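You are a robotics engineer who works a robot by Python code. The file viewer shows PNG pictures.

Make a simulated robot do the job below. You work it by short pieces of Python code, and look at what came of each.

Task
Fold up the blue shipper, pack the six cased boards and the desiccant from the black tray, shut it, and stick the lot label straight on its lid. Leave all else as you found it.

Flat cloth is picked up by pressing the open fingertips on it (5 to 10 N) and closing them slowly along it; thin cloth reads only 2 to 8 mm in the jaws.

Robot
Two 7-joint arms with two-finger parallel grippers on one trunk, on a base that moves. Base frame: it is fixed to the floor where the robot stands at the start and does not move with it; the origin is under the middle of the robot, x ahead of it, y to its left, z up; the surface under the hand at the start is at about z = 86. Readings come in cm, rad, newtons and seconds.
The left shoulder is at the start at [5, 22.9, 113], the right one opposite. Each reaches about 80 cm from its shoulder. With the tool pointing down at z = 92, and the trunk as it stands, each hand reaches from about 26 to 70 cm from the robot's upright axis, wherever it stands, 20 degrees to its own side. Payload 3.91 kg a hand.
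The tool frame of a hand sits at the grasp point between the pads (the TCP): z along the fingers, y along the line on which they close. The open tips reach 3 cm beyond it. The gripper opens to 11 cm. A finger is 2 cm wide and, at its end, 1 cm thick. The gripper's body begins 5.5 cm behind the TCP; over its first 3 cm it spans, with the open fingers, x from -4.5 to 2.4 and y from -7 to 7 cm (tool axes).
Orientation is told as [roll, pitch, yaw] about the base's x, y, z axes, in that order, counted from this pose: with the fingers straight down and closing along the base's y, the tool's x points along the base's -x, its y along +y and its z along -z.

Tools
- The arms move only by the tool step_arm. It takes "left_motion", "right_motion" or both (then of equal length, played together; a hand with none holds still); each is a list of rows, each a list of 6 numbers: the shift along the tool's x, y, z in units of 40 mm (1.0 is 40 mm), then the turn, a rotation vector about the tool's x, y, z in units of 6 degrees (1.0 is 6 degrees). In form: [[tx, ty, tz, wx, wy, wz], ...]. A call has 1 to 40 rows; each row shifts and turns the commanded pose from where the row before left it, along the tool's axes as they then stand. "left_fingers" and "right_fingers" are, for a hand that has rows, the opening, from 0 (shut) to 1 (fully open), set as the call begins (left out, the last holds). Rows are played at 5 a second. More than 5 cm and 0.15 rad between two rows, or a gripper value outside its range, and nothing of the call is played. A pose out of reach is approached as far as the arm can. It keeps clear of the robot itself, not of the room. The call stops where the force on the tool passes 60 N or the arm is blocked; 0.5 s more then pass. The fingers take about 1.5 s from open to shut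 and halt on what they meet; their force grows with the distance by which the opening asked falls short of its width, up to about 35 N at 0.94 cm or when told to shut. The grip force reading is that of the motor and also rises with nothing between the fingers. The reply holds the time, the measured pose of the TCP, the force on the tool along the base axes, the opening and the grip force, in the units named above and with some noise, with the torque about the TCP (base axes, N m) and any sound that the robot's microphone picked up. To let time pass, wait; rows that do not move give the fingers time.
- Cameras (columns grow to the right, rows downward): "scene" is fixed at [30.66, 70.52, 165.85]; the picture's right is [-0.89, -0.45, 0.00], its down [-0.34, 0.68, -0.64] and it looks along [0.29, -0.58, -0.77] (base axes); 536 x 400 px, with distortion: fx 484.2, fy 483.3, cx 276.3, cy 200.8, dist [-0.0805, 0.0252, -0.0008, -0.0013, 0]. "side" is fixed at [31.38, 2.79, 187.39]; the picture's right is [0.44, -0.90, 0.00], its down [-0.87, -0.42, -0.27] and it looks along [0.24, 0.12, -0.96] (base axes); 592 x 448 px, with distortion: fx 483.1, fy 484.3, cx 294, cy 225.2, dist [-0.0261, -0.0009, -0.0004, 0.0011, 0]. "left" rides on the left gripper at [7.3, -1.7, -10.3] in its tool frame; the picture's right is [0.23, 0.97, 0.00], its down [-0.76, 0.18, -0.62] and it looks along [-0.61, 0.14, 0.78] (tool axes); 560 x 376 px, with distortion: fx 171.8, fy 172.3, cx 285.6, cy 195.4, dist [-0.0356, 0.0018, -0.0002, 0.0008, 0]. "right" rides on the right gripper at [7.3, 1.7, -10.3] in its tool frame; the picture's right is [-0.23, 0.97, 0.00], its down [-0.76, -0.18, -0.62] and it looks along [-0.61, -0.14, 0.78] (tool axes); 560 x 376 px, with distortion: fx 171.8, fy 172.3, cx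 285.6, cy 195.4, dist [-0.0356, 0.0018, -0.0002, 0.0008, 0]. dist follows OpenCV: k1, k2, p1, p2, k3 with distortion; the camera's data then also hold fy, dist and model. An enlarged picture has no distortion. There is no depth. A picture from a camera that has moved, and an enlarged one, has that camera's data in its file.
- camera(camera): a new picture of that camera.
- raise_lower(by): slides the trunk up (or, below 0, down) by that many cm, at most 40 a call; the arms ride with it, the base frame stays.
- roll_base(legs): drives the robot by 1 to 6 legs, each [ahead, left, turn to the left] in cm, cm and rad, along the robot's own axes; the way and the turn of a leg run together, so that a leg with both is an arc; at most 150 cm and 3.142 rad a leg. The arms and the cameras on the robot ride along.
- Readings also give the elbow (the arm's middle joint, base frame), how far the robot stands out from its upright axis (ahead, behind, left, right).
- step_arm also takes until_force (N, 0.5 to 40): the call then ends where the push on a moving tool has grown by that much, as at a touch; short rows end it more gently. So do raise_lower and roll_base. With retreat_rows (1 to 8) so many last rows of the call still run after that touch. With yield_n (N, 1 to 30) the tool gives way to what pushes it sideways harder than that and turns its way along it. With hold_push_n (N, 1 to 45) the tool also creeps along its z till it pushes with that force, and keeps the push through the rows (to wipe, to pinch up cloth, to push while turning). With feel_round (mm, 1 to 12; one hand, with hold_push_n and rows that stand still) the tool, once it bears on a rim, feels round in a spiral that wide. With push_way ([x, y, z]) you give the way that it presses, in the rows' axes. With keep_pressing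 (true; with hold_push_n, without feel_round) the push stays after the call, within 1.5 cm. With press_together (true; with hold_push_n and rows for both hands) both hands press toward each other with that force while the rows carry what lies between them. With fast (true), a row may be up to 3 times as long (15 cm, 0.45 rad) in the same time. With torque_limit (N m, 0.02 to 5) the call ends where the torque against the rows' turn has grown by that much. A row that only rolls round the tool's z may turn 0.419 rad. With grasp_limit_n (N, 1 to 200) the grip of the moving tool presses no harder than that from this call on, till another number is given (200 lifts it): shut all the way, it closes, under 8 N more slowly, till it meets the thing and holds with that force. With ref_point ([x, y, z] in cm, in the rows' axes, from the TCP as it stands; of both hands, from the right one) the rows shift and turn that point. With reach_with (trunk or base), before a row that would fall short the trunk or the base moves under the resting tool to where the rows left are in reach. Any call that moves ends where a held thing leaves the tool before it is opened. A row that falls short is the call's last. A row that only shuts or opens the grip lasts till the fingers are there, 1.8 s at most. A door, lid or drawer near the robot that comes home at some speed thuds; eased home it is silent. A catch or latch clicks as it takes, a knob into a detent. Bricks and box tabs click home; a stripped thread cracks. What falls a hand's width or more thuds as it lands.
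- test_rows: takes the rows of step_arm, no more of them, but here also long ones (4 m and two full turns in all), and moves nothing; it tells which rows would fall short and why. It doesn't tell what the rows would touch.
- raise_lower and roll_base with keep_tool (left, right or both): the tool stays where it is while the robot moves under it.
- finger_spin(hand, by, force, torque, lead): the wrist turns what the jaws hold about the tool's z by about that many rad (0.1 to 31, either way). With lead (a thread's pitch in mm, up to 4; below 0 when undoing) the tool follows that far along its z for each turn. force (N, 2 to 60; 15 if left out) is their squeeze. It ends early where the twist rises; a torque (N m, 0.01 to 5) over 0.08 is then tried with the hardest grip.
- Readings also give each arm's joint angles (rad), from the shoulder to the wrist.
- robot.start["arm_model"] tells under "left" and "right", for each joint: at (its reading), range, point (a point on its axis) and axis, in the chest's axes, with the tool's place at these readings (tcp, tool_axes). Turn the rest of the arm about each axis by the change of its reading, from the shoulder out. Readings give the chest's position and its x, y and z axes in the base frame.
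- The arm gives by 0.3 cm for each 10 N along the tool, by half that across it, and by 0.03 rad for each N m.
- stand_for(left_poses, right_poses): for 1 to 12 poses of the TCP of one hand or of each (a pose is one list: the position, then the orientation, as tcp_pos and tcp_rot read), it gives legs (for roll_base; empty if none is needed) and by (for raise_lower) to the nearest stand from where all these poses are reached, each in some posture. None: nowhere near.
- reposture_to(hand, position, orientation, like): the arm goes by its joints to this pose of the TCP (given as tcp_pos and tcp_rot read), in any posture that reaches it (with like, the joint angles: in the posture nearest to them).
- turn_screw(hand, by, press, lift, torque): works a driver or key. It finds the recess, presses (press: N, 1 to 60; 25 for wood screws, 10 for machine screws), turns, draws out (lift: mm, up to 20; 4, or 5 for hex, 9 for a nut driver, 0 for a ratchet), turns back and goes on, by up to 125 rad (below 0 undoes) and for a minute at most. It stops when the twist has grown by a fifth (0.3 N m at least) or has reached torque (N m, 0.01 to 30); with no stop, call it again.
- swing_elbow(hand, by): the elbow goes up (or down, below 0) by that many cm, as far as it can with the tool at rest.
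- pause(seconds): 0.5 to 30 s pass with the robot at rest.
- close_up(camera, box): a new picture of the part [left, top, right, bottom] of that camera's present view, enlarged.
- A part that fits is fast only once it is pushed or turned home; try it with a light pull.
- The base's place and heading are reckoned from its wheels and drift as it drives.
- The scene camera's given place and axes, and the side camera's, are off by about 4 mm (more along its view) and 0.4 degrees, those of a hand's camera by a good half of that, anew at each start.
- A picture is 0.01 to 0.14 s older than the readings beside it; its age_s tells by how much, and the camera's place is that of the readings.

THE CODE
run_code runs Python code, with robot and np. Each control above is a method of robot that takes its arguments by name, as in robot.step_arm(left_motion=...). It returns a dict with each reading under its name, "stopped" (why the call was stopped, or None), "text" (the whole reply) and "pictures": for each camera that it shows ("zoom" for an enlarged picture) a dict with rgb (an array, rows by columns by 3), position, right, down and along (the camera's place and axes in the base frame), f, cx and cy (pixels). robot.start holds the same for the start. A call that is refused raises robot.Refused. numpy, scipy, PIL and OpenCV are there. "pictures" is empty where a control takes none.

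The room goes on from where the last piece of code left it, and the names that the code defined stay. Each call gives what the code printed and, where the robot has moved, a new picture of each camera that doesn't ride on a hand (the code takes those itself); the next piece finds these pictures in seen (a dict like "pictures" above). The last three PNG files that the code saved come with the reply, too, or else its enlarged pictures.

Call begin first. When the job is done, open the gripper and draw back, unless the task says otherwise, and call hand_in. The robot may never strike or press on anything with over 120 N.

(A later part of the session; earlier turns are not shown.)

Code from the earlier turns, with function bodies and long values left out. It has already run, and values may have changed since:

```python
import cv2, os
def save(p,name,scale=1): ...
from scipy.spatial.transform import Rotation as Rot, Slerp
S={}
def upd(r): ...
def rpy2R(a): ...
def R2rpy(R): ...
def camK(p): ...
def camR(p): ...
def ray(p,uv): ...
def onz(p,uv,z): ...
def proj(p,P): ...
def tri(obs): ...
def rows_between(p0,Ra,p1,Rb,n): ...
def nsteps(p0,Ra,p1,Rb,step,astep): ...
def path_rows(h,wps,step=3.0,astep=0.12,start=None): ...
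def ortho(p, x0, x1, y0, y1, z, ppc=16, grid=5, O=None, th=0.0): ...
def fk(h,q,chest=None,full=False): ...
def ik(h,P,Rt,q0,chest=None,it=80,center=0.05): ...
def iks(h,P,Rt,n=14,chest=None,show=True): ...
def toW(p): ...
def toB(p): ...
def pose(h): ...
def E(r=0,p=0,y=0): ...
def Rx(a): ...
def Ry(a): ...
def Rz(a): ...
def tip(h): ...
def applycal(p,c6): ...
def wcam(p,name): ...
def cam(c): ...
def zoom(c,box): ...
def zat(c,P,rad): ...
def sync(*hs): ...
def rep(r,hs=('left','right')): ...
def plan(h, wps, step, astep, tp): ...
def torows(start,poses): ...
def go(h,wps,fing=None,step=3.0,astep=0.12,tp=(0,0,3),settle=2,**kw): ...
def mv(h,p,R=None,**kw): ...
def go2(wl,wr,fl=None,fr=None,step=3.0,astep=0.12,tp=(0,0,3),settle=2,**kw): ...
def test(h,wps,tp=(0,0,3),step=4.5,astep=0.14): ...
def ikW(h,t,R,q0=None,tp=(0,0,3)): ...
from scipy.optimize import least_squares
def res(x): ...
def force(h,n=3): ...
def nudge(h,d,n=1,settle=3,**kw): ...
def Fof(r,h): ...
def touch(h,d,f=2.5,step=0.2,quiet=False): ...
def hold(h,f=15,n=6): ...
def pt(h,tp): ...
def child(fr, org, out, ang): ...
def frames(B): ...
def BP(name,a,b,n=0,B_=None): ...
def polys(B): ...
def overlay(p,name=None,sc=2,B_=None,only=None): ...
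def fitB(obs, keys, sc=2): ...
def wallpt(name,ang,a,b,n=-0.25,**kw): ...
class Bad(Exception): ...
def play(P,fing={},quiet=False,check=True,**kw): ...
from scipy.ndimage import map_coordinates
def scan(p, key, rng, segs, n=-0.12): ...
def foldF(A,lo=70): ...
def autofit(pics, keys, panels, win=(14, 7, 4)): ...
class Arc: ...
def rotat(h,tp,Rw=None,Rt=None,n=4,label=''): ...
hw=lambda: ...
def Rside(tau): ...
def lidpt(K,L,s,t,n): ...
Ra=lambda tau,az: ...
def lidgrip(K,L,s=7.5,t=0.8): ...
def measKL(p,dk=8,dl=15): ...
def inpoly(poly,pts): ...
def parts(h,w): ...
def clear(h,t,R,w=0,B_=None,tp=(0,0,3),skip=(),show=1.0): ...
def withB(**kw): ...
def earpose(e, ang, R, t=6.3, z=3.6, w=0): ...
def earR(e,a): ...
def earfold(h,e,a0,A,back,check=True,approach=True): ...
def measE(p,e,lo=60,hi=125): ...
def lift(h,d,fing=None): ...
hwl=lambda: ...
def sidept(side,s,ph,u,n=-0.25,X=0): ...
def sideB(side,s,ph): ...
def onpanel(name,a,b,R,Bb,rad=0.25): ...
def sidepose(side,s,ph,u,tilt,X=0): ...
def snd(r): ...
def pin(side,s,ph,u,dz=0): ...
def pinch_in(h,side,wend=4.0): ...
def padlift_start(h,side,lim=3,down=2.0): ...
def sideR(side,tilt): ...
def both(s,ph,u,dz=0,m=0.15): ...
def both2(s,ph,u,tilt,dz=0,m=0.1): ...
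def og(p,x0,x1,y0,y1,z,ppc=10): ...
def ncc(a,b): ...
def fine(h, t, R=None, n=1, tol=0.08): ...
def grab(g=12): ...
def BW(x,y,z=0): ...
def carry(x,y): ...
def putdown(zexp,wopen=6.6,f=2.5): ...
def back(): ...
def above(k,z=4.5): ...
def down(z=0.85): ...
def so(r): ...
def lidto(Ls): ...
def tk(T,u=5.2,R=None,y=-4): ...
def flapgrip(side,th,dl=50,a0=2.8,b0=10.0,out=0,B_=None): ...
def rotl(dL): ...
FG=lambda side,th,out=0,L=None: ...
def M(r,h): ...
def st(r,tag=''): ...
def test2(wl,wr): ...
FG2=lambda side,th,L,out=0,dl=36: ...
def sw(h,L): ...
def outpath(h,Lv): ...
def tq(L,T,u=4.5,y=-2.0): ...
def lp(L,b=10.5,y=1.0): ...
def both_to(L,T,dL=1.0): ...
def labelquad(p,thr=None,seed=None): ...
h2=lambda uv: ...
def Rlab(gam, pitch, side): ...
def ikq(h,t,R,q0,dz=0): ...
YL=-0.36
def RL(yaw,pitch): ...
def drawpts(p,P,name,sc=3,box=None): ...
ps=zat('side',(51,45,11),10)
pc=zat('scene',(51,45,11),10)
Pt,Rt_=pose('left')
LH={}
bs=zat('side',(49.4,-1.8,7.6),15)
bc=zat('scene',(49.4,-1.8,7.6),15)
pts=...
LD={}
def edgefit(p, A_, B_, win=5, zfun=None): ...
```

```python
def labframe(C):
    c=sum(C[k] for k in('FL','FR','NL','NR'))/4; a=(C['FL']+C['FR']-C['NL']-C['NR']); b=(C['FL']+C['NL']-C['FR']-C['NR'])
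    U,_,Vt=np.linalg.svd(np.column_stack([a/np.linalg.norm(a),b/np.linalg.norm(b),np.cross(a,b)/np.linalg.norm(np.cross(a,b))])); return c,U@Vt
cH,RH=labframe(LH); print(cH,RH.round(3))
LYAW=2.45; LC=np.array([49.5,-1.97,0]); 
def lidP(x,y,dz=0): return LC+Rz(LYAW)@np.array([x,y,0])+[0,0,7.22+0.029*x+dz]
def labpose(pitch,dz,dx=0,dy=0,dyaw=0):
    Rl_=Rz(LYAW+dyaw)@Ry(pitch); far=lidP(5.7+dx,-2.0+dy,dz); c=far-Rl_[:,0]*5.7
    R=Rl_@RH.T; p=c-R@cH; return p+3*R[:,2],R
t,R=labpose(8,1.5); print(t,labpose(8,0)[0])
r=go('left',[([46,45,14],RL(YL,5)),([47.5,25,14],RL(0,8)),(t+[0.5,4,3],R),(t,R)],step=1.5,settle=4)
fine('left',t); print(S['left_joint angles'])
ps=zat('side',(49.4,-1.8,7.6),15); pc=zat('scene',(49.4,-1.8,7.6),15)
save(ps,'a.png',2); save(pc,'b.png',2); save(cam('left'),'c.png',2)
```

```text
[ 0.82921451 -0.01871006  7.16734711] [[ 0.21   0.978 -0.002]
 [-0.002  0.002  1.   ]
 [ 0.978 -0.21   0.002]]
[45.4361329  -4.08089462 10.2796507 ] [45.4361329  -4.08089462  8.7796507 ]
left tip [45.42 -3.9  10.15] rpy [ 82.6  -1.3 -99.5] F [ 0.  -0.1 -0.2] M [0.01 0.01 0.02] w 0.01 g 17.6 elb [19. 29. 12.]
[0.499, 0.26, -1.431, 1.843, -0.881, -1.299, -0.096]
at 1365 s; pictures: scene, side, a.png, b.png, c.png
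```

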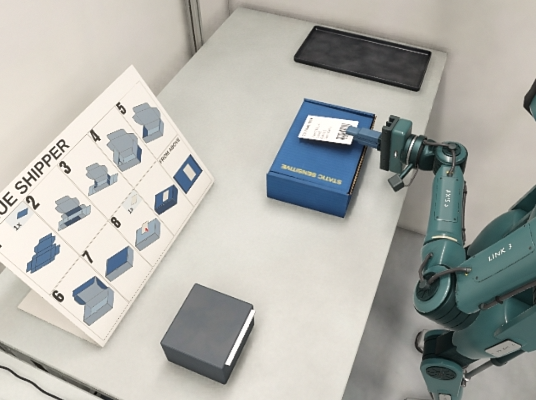

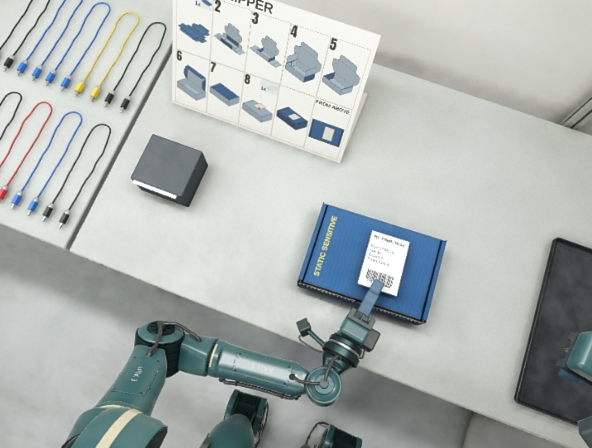

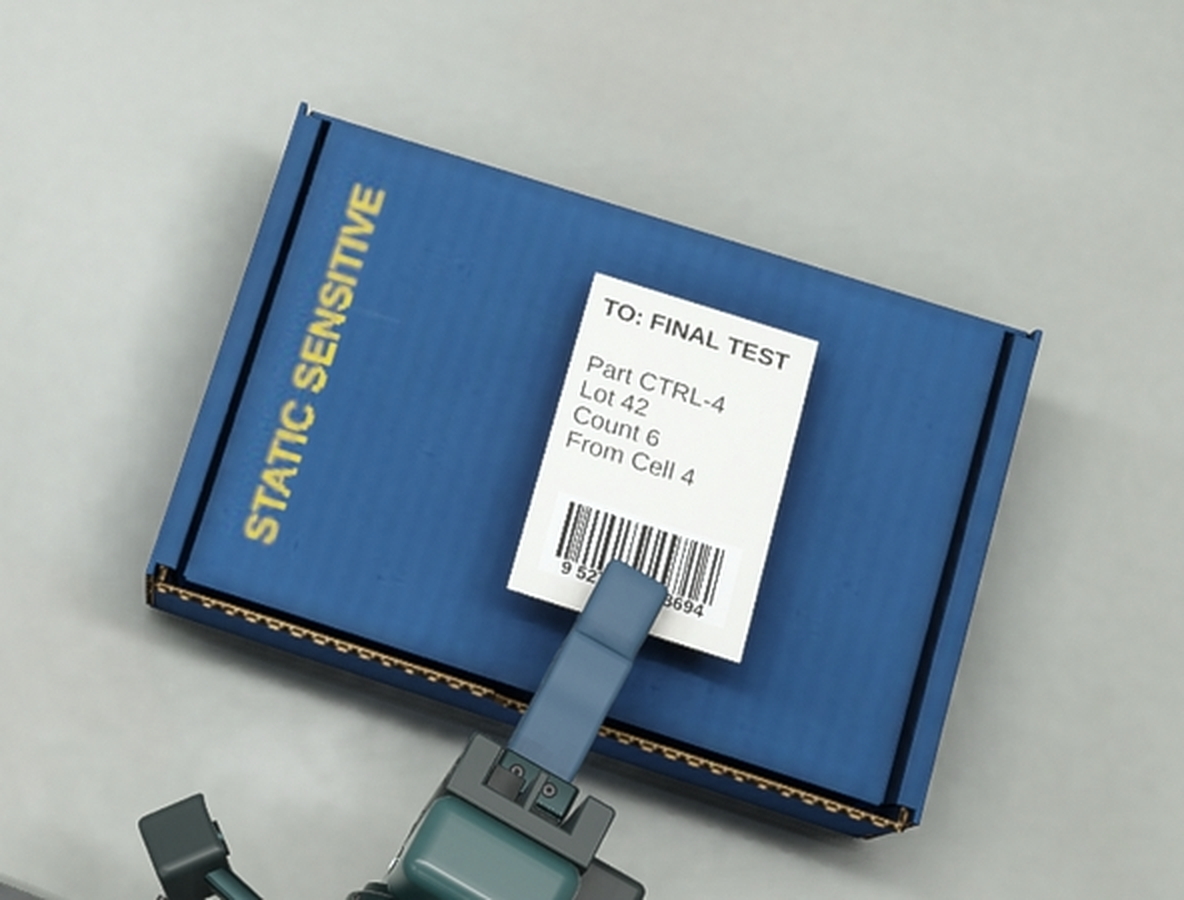

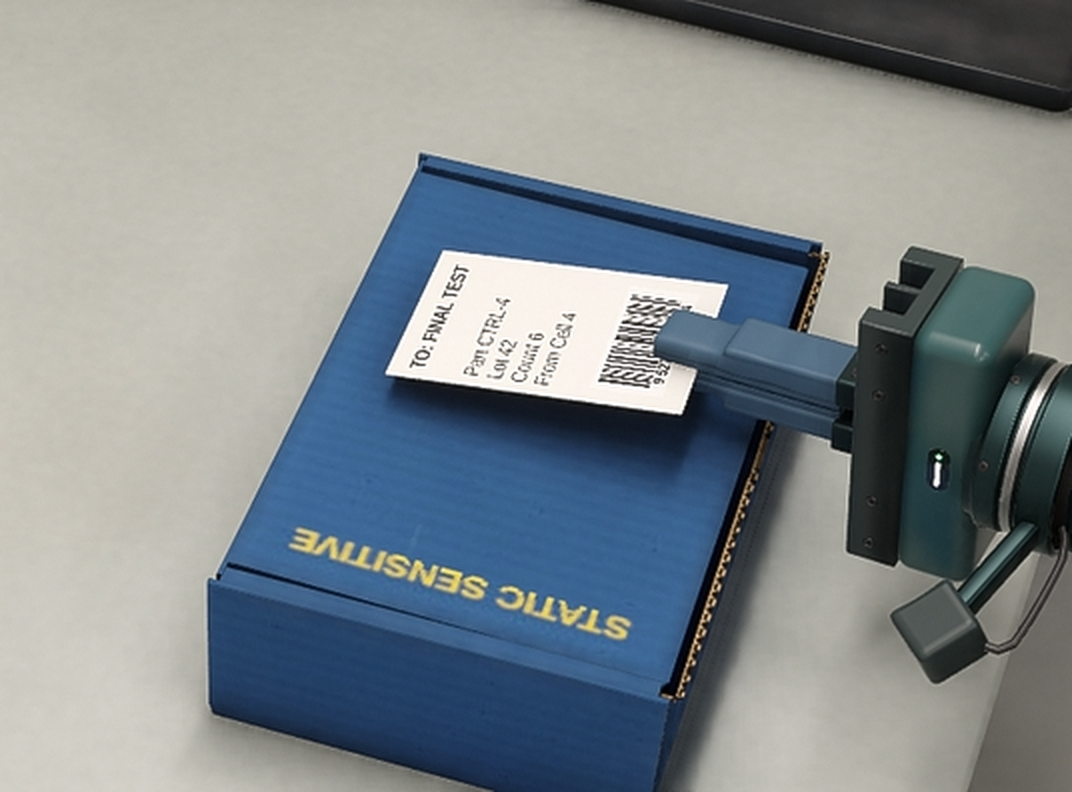

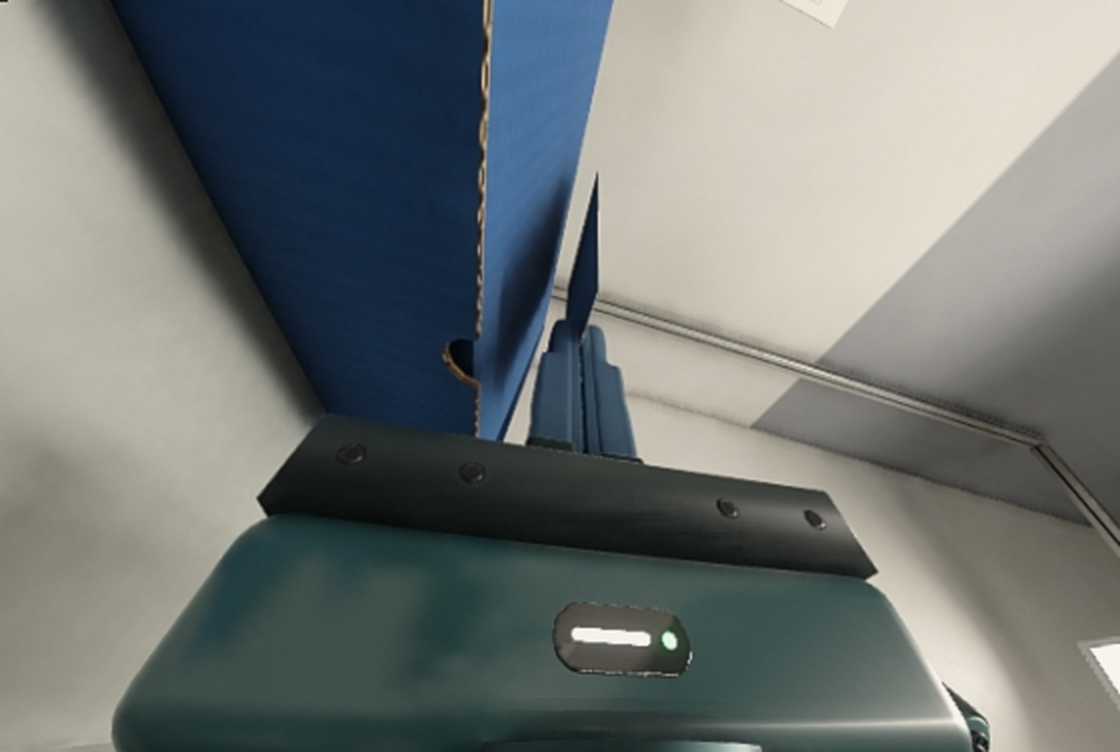

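```python
def labC(x):
    R=Rz(x[3])@Ry(x[4])@Rx(x[5]); return [np.array(x[:3])+R@np.array([a*5.7,b*3.8,0]) for a,b in((1,1),(1,-1),(-1,-1),(-1,1))]
def fitlabel(pics,x0,wins=(6,3,2)):
    x=np.array(x0,float); s=np.linspace(0.04,0.96,24)
    samp=lambda x:(lambda C:np.vstack([C[i]+(C[(i+1)%4]-C[i])*s[:,None] for i in range(4)]))(labC(x))
    for win in wins:
        Mm=[]
        for p in pics:
            g=cv2.GaussianBlur(p['rgb'][:,:,0].astype(float),(0,0),0.6); P=samp(x); u=proj(p,P); uc=proj(p,np.array([x[:3]]))[0]
            t=np.repeat([u[i*24+23]-u[i*24] for i in range(4)],24,0); t/=np.linalg.norm(t,axis=1)[:,None]; n=np.c_[-t[:,1],t[:,0]]; n*=np.sign(((u-uc)*n).sum(1))[:,None]
            ss=np.arange(-win,win+.01,0.1); uu=u[:,None]+ss[None,:,None]*n[:,None]; v=map_coordinates(g,[uu[...,1],uu[...,0]],order=3,mode='nearest'); d=v[:,:-10]-v[:,10:]
            Mm.append((d.max(1)>45,u+ss[5:-5][d.argmax(1)][:,None]*n,n))
        rs=lambda x:np.concatenate([((proj(p,samp(x))-m[1])*m[2]).sum(1)[m[0]] for p,m in zip(pics,Mm)])
        so_=least_squares(rs,x,loss='cauchy',f_scale=0.4); x=so_.x
    C=labC(x); loc=[Rz(-LYAW)@(c-LC) for c in C]
    print('label',x.round(2),'n',len(so_.fun),'px',np.median(np.abs(so_.fun)).round(2))
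    print(' centre on lid',(sum(loc)/4)[:2].round(2),'skew',round(x[3]-LYAW,2),'heights over lid',[round(l[2]-(7.22+0.029*l[0]),2) for l in loc]); return x
def labnow():
    p,R=pose('left'); Rl_=R@RH; an=Rot.from_matrix(Rl_).as_euler('ZYX',degrees=True); return np.r_[p+R@cH,an]
print(labnow().round(2)); xl=fitlabel([ps,pc],labnow())
```

```text
[49.59 -4.01  9.58  2.7   7.65  0.45]
label [49.39 -3.92  9.59  2.54  7.34 -0.09] n 175 px 0.1
 centre on lid [-0.19 -1.94] skew 0.09 heights over lid [np.float64(1.47), np.float64(1.48), np.float64(3.27), np.float64(3.26)]
at 1365 s; pictures: none, as the robot has not moved
```

```python
r=robot.pause(seconds=0.5); print(r['text'])
ps=zat('side',(49.4,-1.8,7.6),15); pc=zat('scene',(49.4,-1.8,7.6),15)
```

```text
t: 1365.6
left_tcp_pos: [48.62, -5.15, 96.63]
left_tcp_rot: [1.44, -0.023, -1.649]
left_ft_force: [0.5, -0.1, 0.1]
left_mean force: [0.25, -0.12, 0.07]
left_moment: [0.0, -0.01, 0.03]
left_grip_width: 0.01
left_grip_force: 16.7
left_joint angles: [0.499, 0.26, -1.431, 1.843, -0.881, -1.299, -0.094]
left_elbow: [23.0, 25.56, 98.04]
right_tcp_pos: [46.49, -31.88, 121.35]
right_tcp_rot: [0.002, 0.01, -0.093]
right_ft_force: [0.1, 0.0, 0.6]
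right_mean force: [0.05, 0.19, 0.2]
right_moment: [0.02, 0.0, -0.03]
right_grip_width: 0.0
right_grip_force: 26.4
right_joint angles: [2.37, 1.127, -2.019, 1.963, -1.154, 1.717, -2.164]
right_elbow: [26.47, -53.77, 134.87]
trunk travel left (down, up): [-47.2, 3.1]
robot x, y, heading: [6.19, -5.19, 0.101]
stands out: [45.9, 29.5, 34.2, 57.0]
chest position: [5.78, -5.09, 125.1]
chest axes: [[0.9955, 0.0944, 0.0], [-0.0944, 0.9955, 0.0], [0.0, 0.0, 1.0]]
stops so far: 1
at 1366 s; pictures: scene, side, 1744_zoom.png, 1745_zoom.png
```

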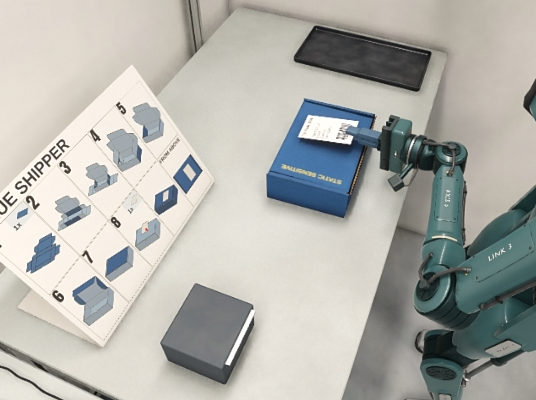

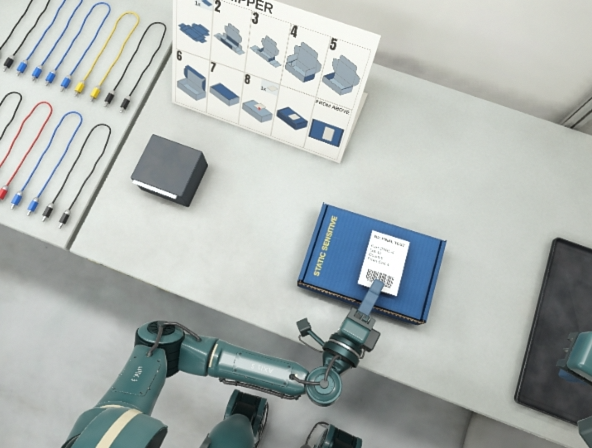

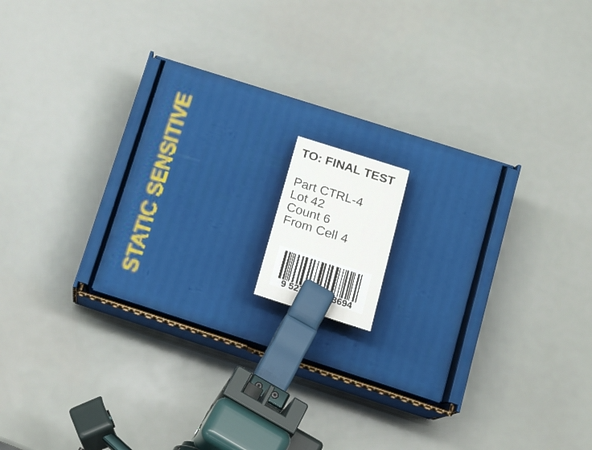

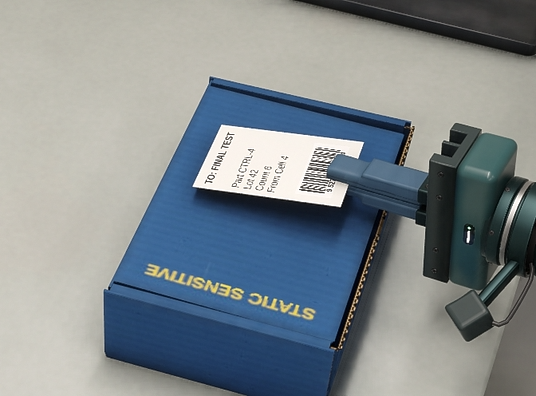

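```python
x=fitlabel([ps,pc],labnow()); print(labnow())
a=robot.close_up(camera='side',box=[275,85,365,153])
b=robot.close_up(camera='scene',box=[120,140,220,240])
```

```text
label [49.41 -3.93  9.61  2.54  7.39 -0.12] n 175 px 0.11
 centre on lid [-0.17 -1.96] skew 0.09 heights over lid [np.float64(1.49), np.float64(1.5), np.float64(3.3), np.float64(3.28)]
[49.59453421 -4.01274084  9.57574965  2.70082659  7.65256615  0.44520867]
at 1366 s; pictures: 1747_zoom.png, 1748_zoom.png
```

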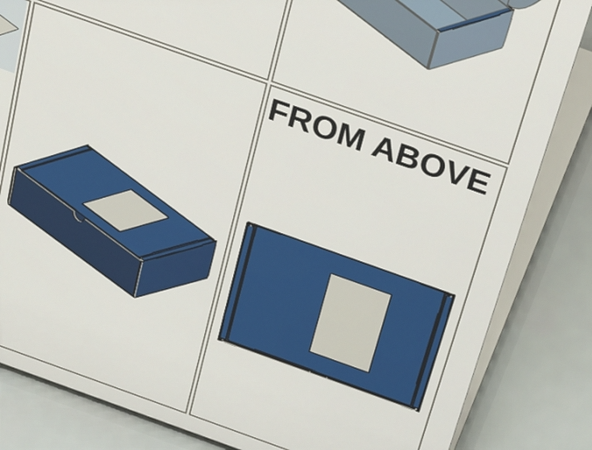

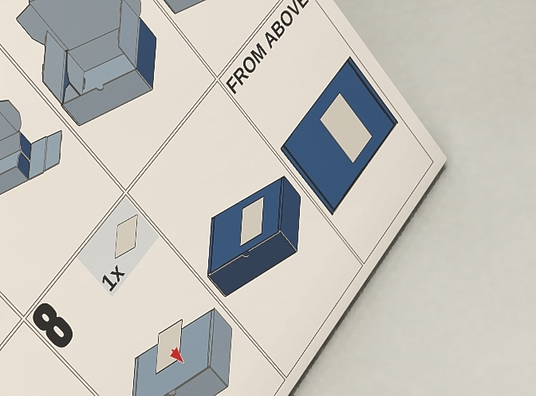

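```python
t0=tip('left'); print(t0)
r=nudge('left',[0.15,-0.03,-1.0],5); st(r); print(tip('left'))
fine('left',t0+[0.15,-0.03,-1.0])
ps=zat('side',(49.4,-1.8,7.6),15); pc=zat('scene',(49.4,-1.8,7.6),15)
x=fitlabel([ps,pc],labnow()); print(labnow(), tip('left'))
```

```text
[45.38680201 -4.14648479 10.15179741]
 L [ 0.2 -0.2 -0.4] [-0.01  0.   -0.02] 0.01 | R [-0.1 -0.1  0.2] [-0.02  0.    0.  ] 0.0 []
[45.63178538 -4.20441217  9.10883236]
label [49.49 -3.91  8.58  2.52  7.35 -0.13] n 175 px 0.1
 centre on lid [-0.1  -1.94] skew 0.07 heights over lid [np.float64(0.46), np.float64(0.48), np.float64(2.27), np.float64(2.25)]
[49.75730019 -3.98215242  8.50783965  2.57899948  7.72055692  0.40075007] [45.54997187 -4.10691063  9.08883236]
at 1368 s; pictures: scene, side, 1753_zoom.png, 1754_zoom.png
```

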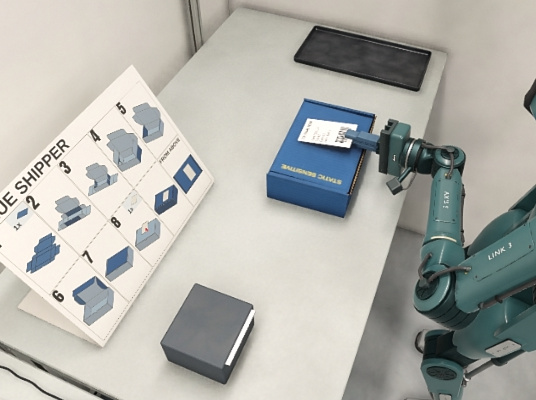

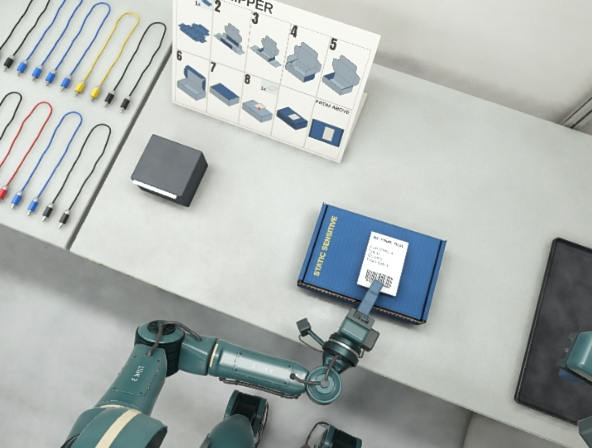

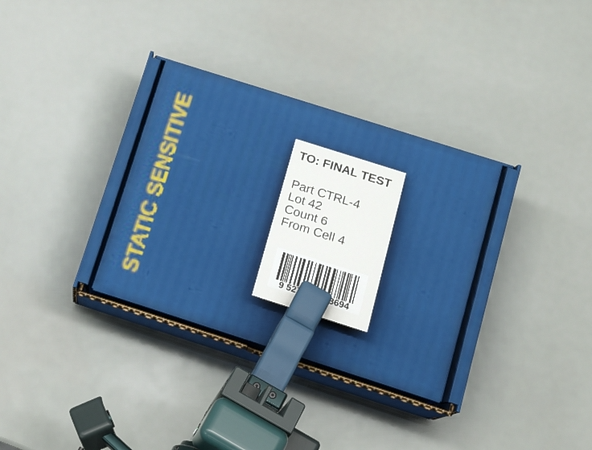

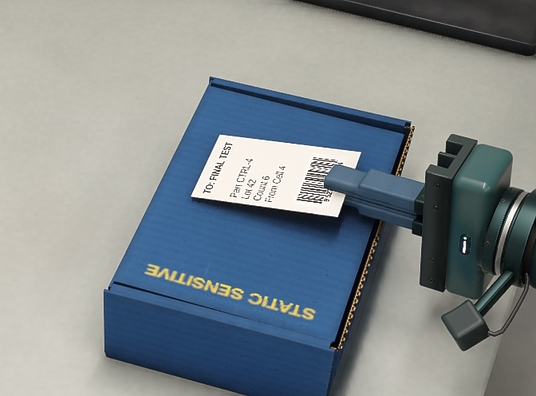

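```python
for k in range(3):
    r=nudge('left',[0.02,-0.02,-0.15],1,settle=4); st(r); print(tip('left').round(2))
    if Fof(r,'left')[2]>1.2: break
ps=zat('side',(49.4,-1.8,7.6),15); pc=zat('scene',(49.4,-1.8,7.6),15)
x=fitlabel([ps,pc],x); print(labnow(), tip('left'))
pl=cam('left'); save(pl,'l.png',2); save(ps,'s.png'); save(pc,'c.png')
```

```text
L [0.  0.3 0. ] [ 0.03 -0.    0.  ] 0.01 | R [-0.1  0.1 -0.2] [-0.01 -0.01 -0.01] 0.0 []
[45.56 -4.16  9.08]
 L [ 0.1 -0.4  0. ] [0.03 0.01 0.01] 0.01 | R [ 0.1 -0.1  0.1] [ 0.02 -0.02  0.  ] 0.0 []
[45.49 -4.1   8.93]
 L [ 0.3 -0.5 -0.1] [-0.03  0.   -0.02] 0.01 | R [-0.1 -0.2 -0.2] [-0.01  0.02 -0.01] 0.0 []
[45.48 -4.09  8.69]
label [49.51 -3.95  8.22  2.51  7.28 -0.13] n 175 px 0.1
 centre on lid [-0.08 -1.98] skew 0.06 heights over lid [np.float64(0.11), np.float64(0.13), np.float64(1.9), np.float64(1.88)]
[49.68843812 -3.96608958  8.10783965  2.57899948  7.72055692  0.40075007] [45.4811098  -4.09084779  8.68883236]
at 1371 s; pictures: scene, side, l.png, s.png, c.png
```

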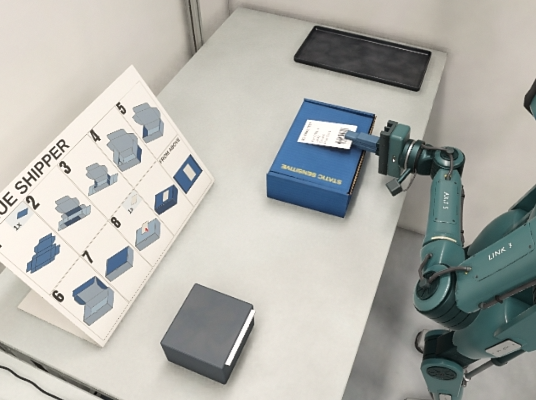

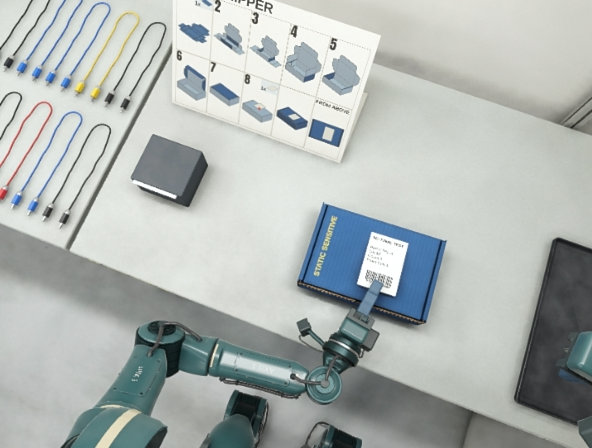

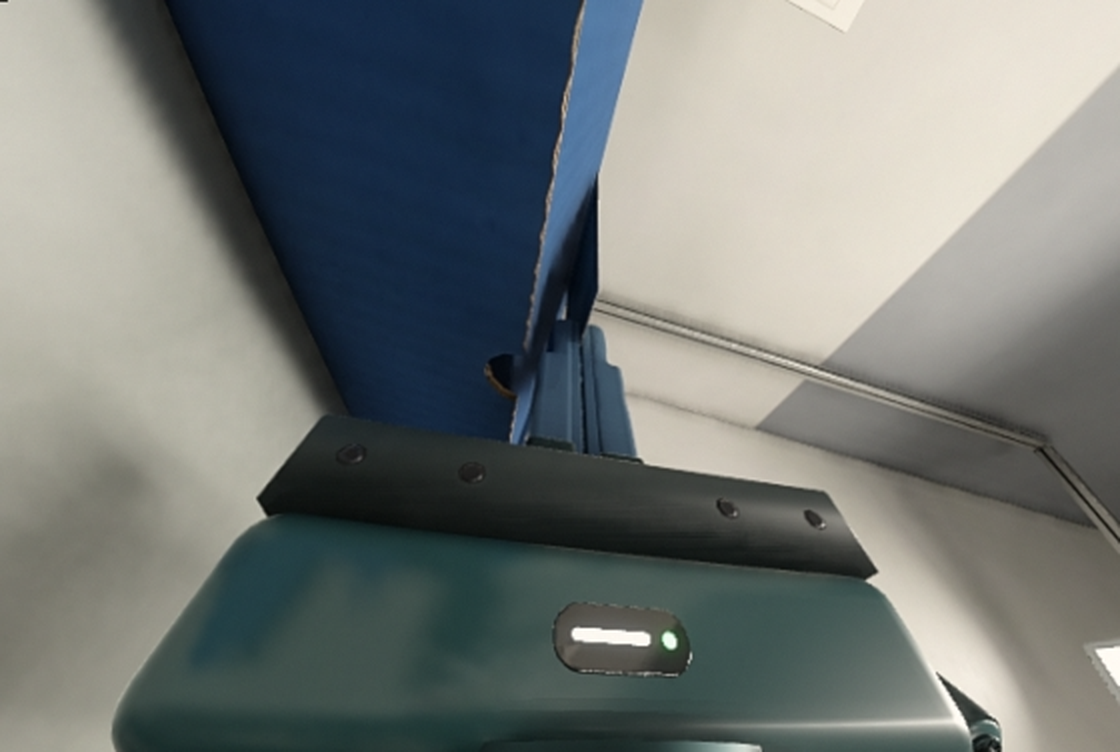

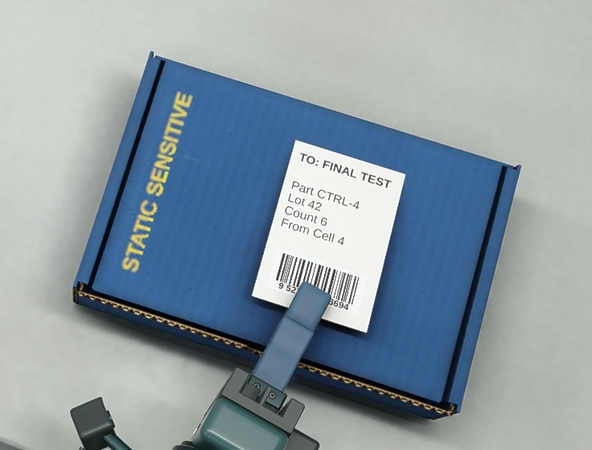

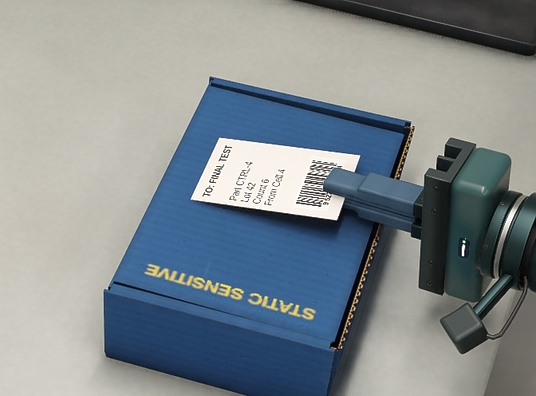

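```python
sync('right')
Rv=E(0,0,LYAW)
r=go('right',[(lidP(5.5,-2,14),Rv),(lidP(5.5,-2,2.0),Rv)],step=2.5,settle=4)
print(fine('right',lidP(5.5,-2,2.0),n=2), lidP(5.5,-2,2.0))
pr=cam('right'); save(pr,'r.png',2)
pc=zat('scene',(49.4,-1.8,7.6),15); save(pc,'c.png')
ps=zat('side',(49.4,-1.8,7.6),15); save(ps,'s.png')
```

```text
right tip [55.04 -3.5   9.17] rpy [ 0.1 -0.3  2.3] F [ 0.3 -0.1 -0.4] M [ 0.01 -0.   -0.05] w 0.0 g 26.4 elb [ 36. -25.  42.]
[55.05598963 -3.79762362  9.4300555 ] [55.08046756 -3.73306036  9.3795    ]
at 1377 s; pictures: scene, side, r.png, c.png, s.png
```

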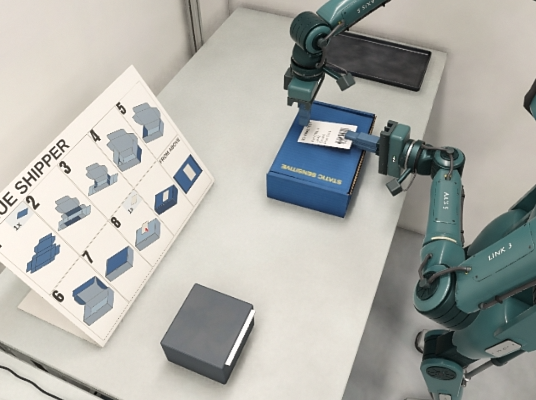

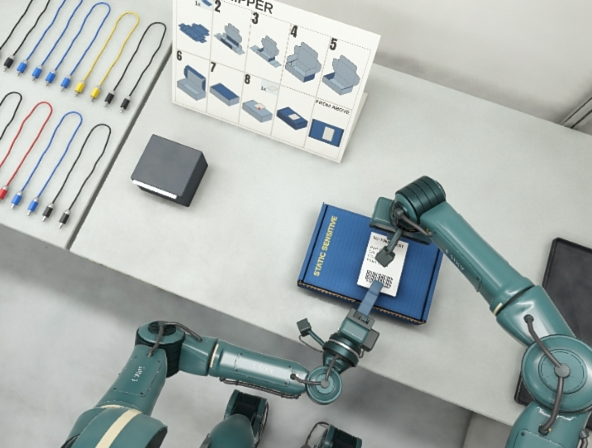

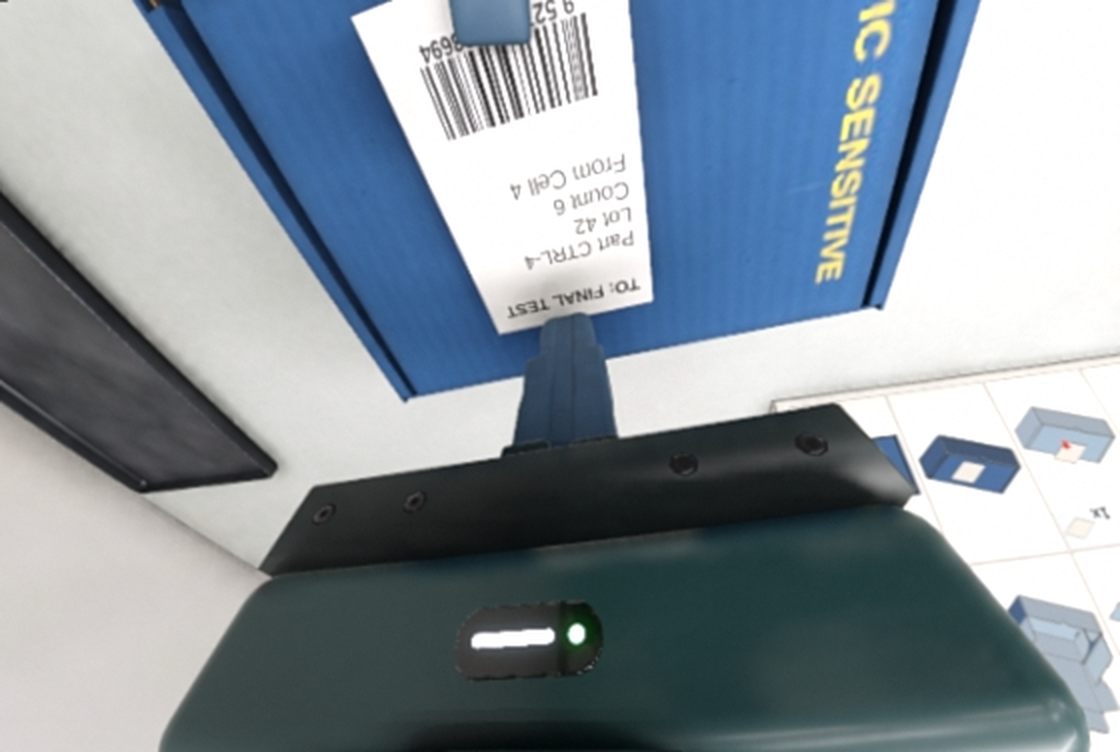

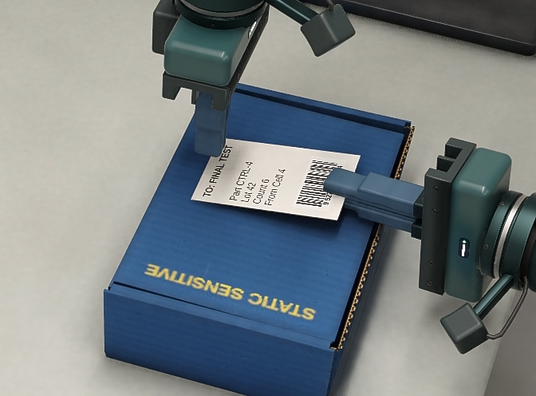

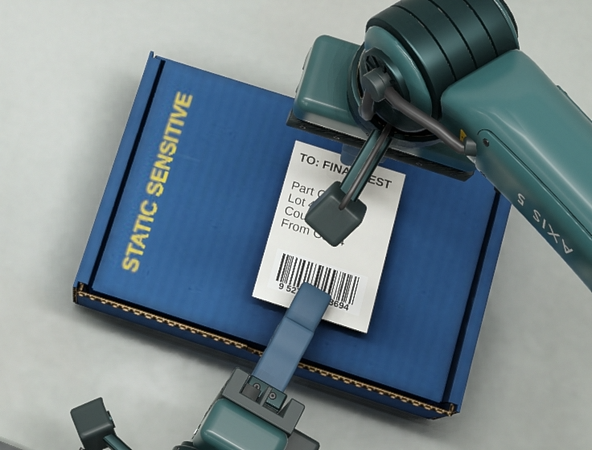

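```python
r=nudge('left',[0.02,0,-0.08],1,settle=3)
r=nudge('right',[0,0,-1.3],4,settle=5); st(r); print(tip('right').round(2))
F0=Fof(r,'right').copy()
for k in range(12):
    r=nudge('right',[0,0,-0.09],1,settle=6); st(r); print(tip('right').round(2))
    if Fof(r,'right')[2]-F0[2]>0.7: break
pc=zat('scene',(49.4,-1.8,7.6),12); save(pc,'c.png')
ps=zat('side',(49.4,-1.8,7.6),15); save(ps,'s.png')
x=fitlabel([ps,pc],x)
```

```text
L [-0.1  0.2  0.1] [ 0.02 -0.    0.01] 0.01 | R [-0.2  0.1  0.4] [ 0.01 -0.   -0.01] 0.0 []
[55.1  -3.82  8.22]
 L [-0.  -0.1  0.2] [-0.03 -0.02  0.02] 0.01 | R [ 0.2 -0.2  0.2] [ 0.04 -0.01 -0.01] 0.0 []
[55.1  -3.83  8.22]
 L [-0.   0.1  0.2] [0.02 0.01 0.01] 0.01 | R [0.1 0.  0. ] [ 0.02 -0.01  0.01] 0.0 []
[55.08 -3.86  8.06]
 L [ 0.2 -0.1  0.3] [ 0.02 -0.04 -0.03] 0.01 | R [ 0.1  0.2 -0.1] [-0.01  0.    0.  ] 0.0 []
[55.02 -3.83  7.94]
 L [-0.   0.2  0.1] [ 0.01 -0.03 -0.03] 0.01 | R [0.  0.2 0. ] [-0.    0.06 -0.03] 0.0 []
[55.12 -3.94  7.83]
 L [0.1 0.1 0.2] [-0.01 -0.02  0.05] 0.01 | R [0.  0.  0.2] [-0.01  0.01  0.02] 0.0 []
[55.   -3.87  7.69]
 L [ 0.2 -0.1  0.2] [-0.03 -0.04 -0.04] 0.01 | R [-0.2  0.2  0.3] [ 0.01  0.02 -0.02] 0.0 []
[55.15 -3.98  7.7 ]
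 L [ 0.2  0.1 -0.3] [-0.06 -0.03  0.01] 0.01 | R [ 0.  -0.3  2. ] [-0.01  0.01  0.  ] 0.0 []
[55.13 -3.99  7.68]
label [49.49 -3.96  8.2   2.49  7.44 -0.36] n 150 px 0.11
 centre on lid [-0.1  -1.99] skew 0.04 heights over lid [np.float64(0.06), np.float64(0.11), np.float64(1.91), np.float64(1.86)]
at 1391 s; pictures: scene, side, c.png, s.png
```

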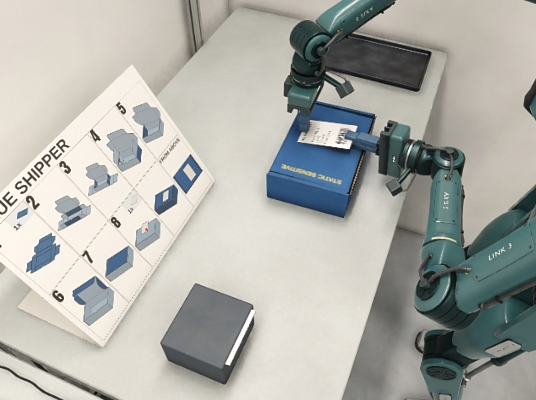

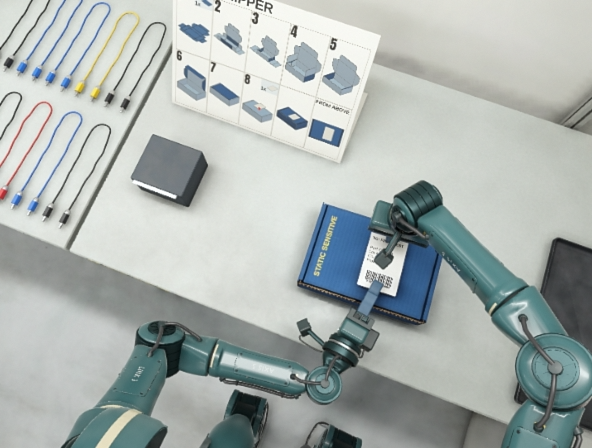

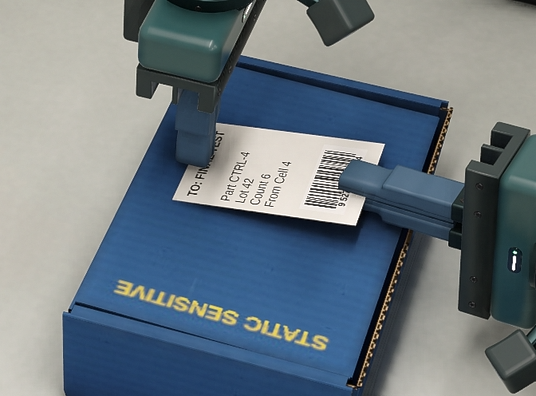

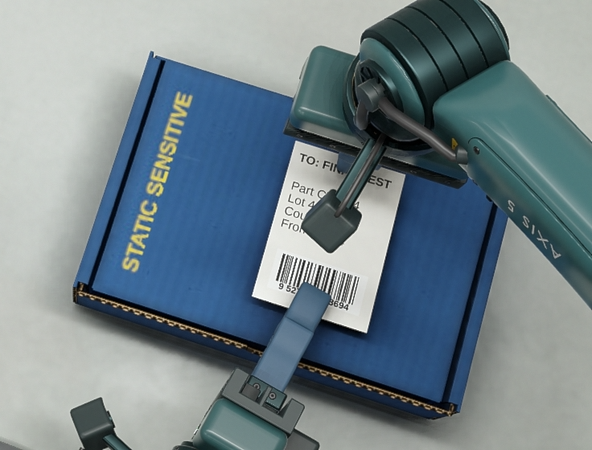

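```python
r=nudge('left',[0,0,0.15],2,settle=6,fing=0.045); st(r); print(tip('left').round(2))
pc=zat('scene',(49.4,-1.8,7.6),12); save(pc,'c.png')
ps=zat('side',(49.4,-1.8,7.6),15); save(ps,'s.png')
x=fitlabel([ps,pc],x)
```

```text
L [-0.4  0.  -0.1] [-0.02  0.   -0.03] 0.42 | R [0.  0.1 1.6] [-0.01  0.02 -0.01] 0.0 []
[45.6  -4.17  8.73]
label [49.48 -3.96  8.13  2.45  6.61 -0.39] n 149 px 0.1
 centre on lid [-0.11 -1.98] skew 0.0 heights over lid [np.float64(0.06), np.float64(0.11), np.float64(1.76), np.float64(1.7)]
at 1393 s; pictures: scene, side, c.png, s.png
```

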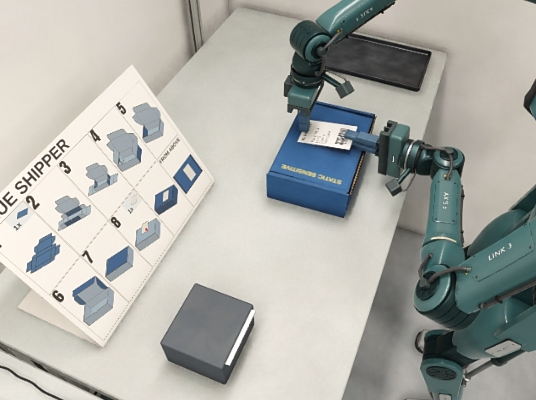

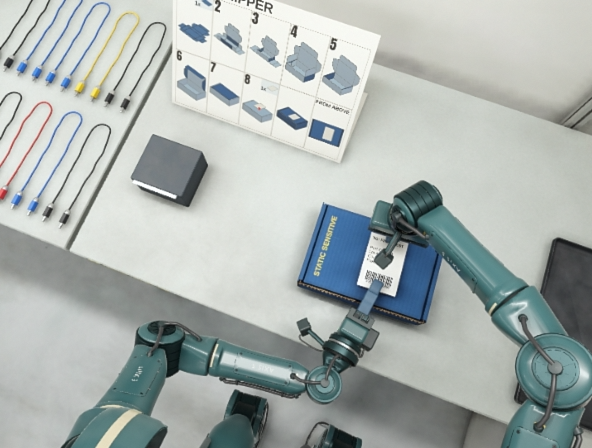

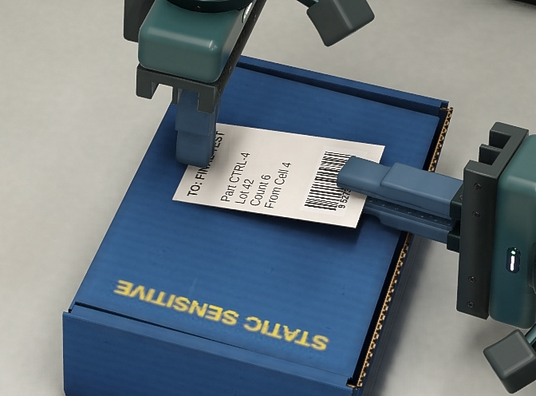

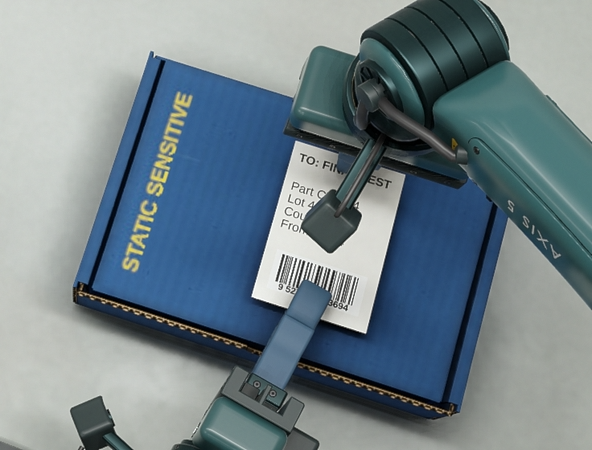

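```python
ax=(Rz(LYAW)@Ry(7.0))[:,0]; print(ax)
r=nudge('left',-ax*1.0,5,settle=3); st(r); print(tip('left').round(2))
pc=zat('scene',(49.4,-1.8,7.6),12); save(pc,'c.png')
ps=zat('side',(49.4,-1.8,7.6),15); save(ps,'s.png')
x=fitlabel([ps,pc],x)
```

```text
[ 0.99163887  0.0424289  -0.12186934]
 L [ 0.4 -0.2 -0.1] [-0.01  0.04  0.05] 0.42 | R [ 0.1 -0.2  1.9] [-0.01  0.01 -0.01] 0.0 []
[44.62 -4.29  9.05]
label [49.47 -3.96  8.14  2.44  6.76 -0.36] n 150 px 0.1
 centre on lid [-0.11 -1.98] skew -0.01 heights over lid [np.float64(0.06), np.float64(0.11), np.float64(1.78), np.float64(1.73)]
at 1394 s; pictures: scene, side, c.png, s.png
```

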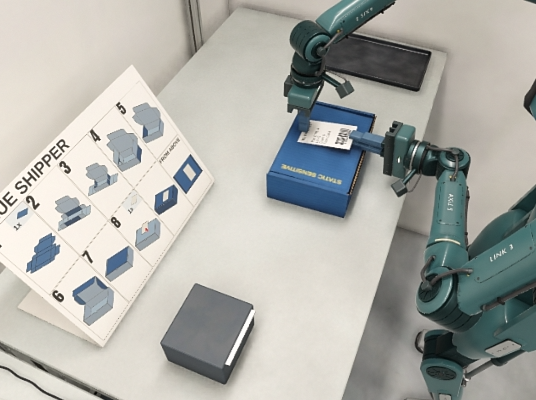

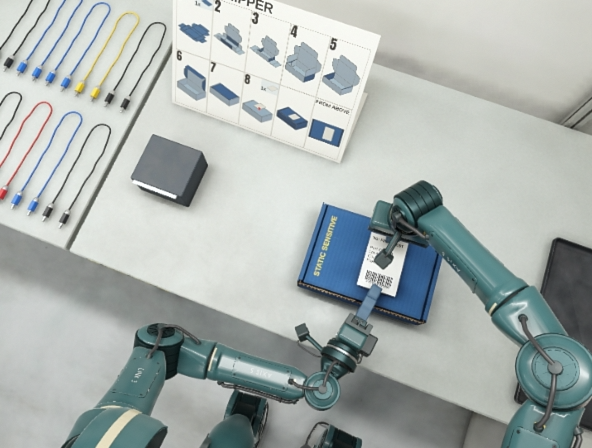

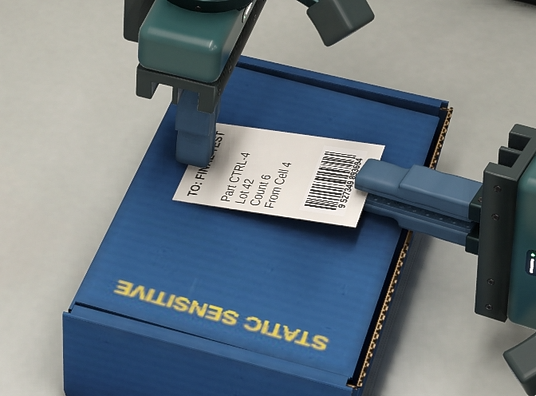

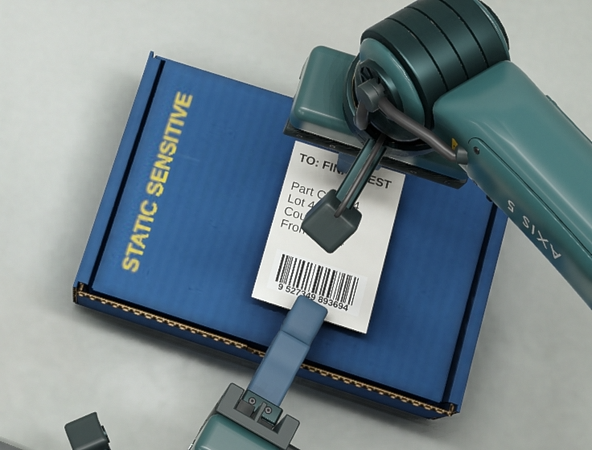

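```python
r=nudge('left',-ax*3.0,3,settle=4); st(r); print(tip('left').round(2))
pc=zat('scene',(49.4,-1.8,7.6),12); save(pc,'c.png')
ps=zat('side',(49.4,-1.8,7.6),15); save(ps,'s.png')
x=fitlabel([ps,pc],[49.45,-3.96,7.3,2.45,-1.6,0])
```

```text
L [-0.1 -0.   0.3] [ 0.01 -0.02 -0.02] 0.42 | R [-0.1 -0.1 -0.2] [ 0.01 -0.   -0.03] 0.0 []
[41.52 -4.19  9.24]
label [49.42 -3.96  7.3   2.45 -1.67 -0.27] n 167 px 0.1
 centre on lid [-0.16 -1.98] skew 0.0 heights over lid [np.float64(0.07), np.float64(0.1), np.float64(0.1), np.float64(0.07)]
at 1396 s; pictures: scene, side, c.png, s.png
```

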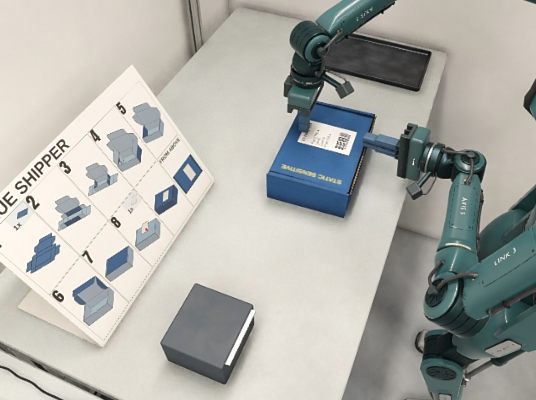

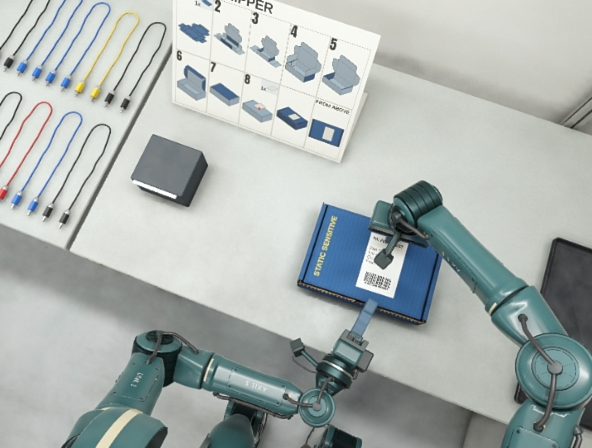

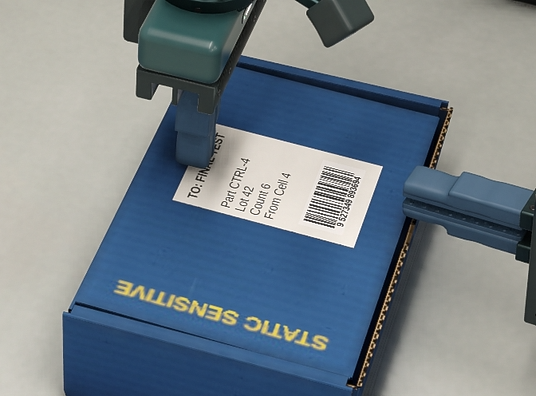

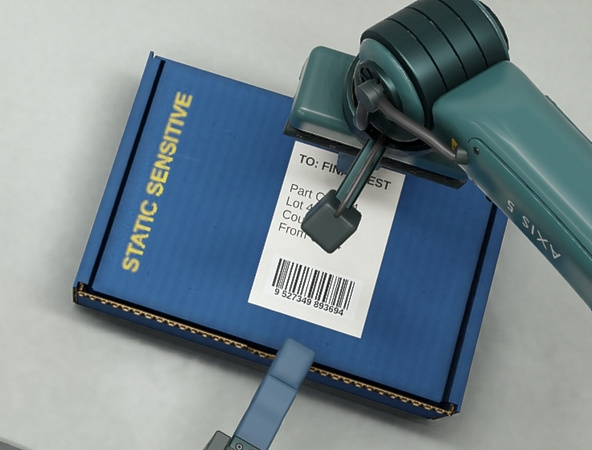

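```python
pL,RLc=pose('left'); print(np.degrees(R2rpy(RLc)).round(1), RLc[:,2].round(2))
```

```text
[ 82.5  -1.4 -99.5] [ 0.98 -0.17 -0.13]
at 1396 s; pictures: none, as the robot has not moved
```

```python
try:
    r=go('left',[((40.5,-4,13),None),((41,6,20),None),((45,22,26),None)],step=2.0,settle=2)
except Bad as e: print('BAD',e)
print(S['left_joint angles'])
```

```text
BAD left hand would fall short: row 13, 14, 15, 16, 18 (row 13: joint 4 at its end (1 is at the shoulder); short by 0.7 cm and 0.0 rad; the last pose is in reach with the trunk moved by -25.0 cm; with reach_with the robot looks for a place from which the rows are in reach)
[0.436, 0.264, -1.491, 1.883, -0.962, -1.36, -0.084]
at 1396 s; pictures: scene, side
```

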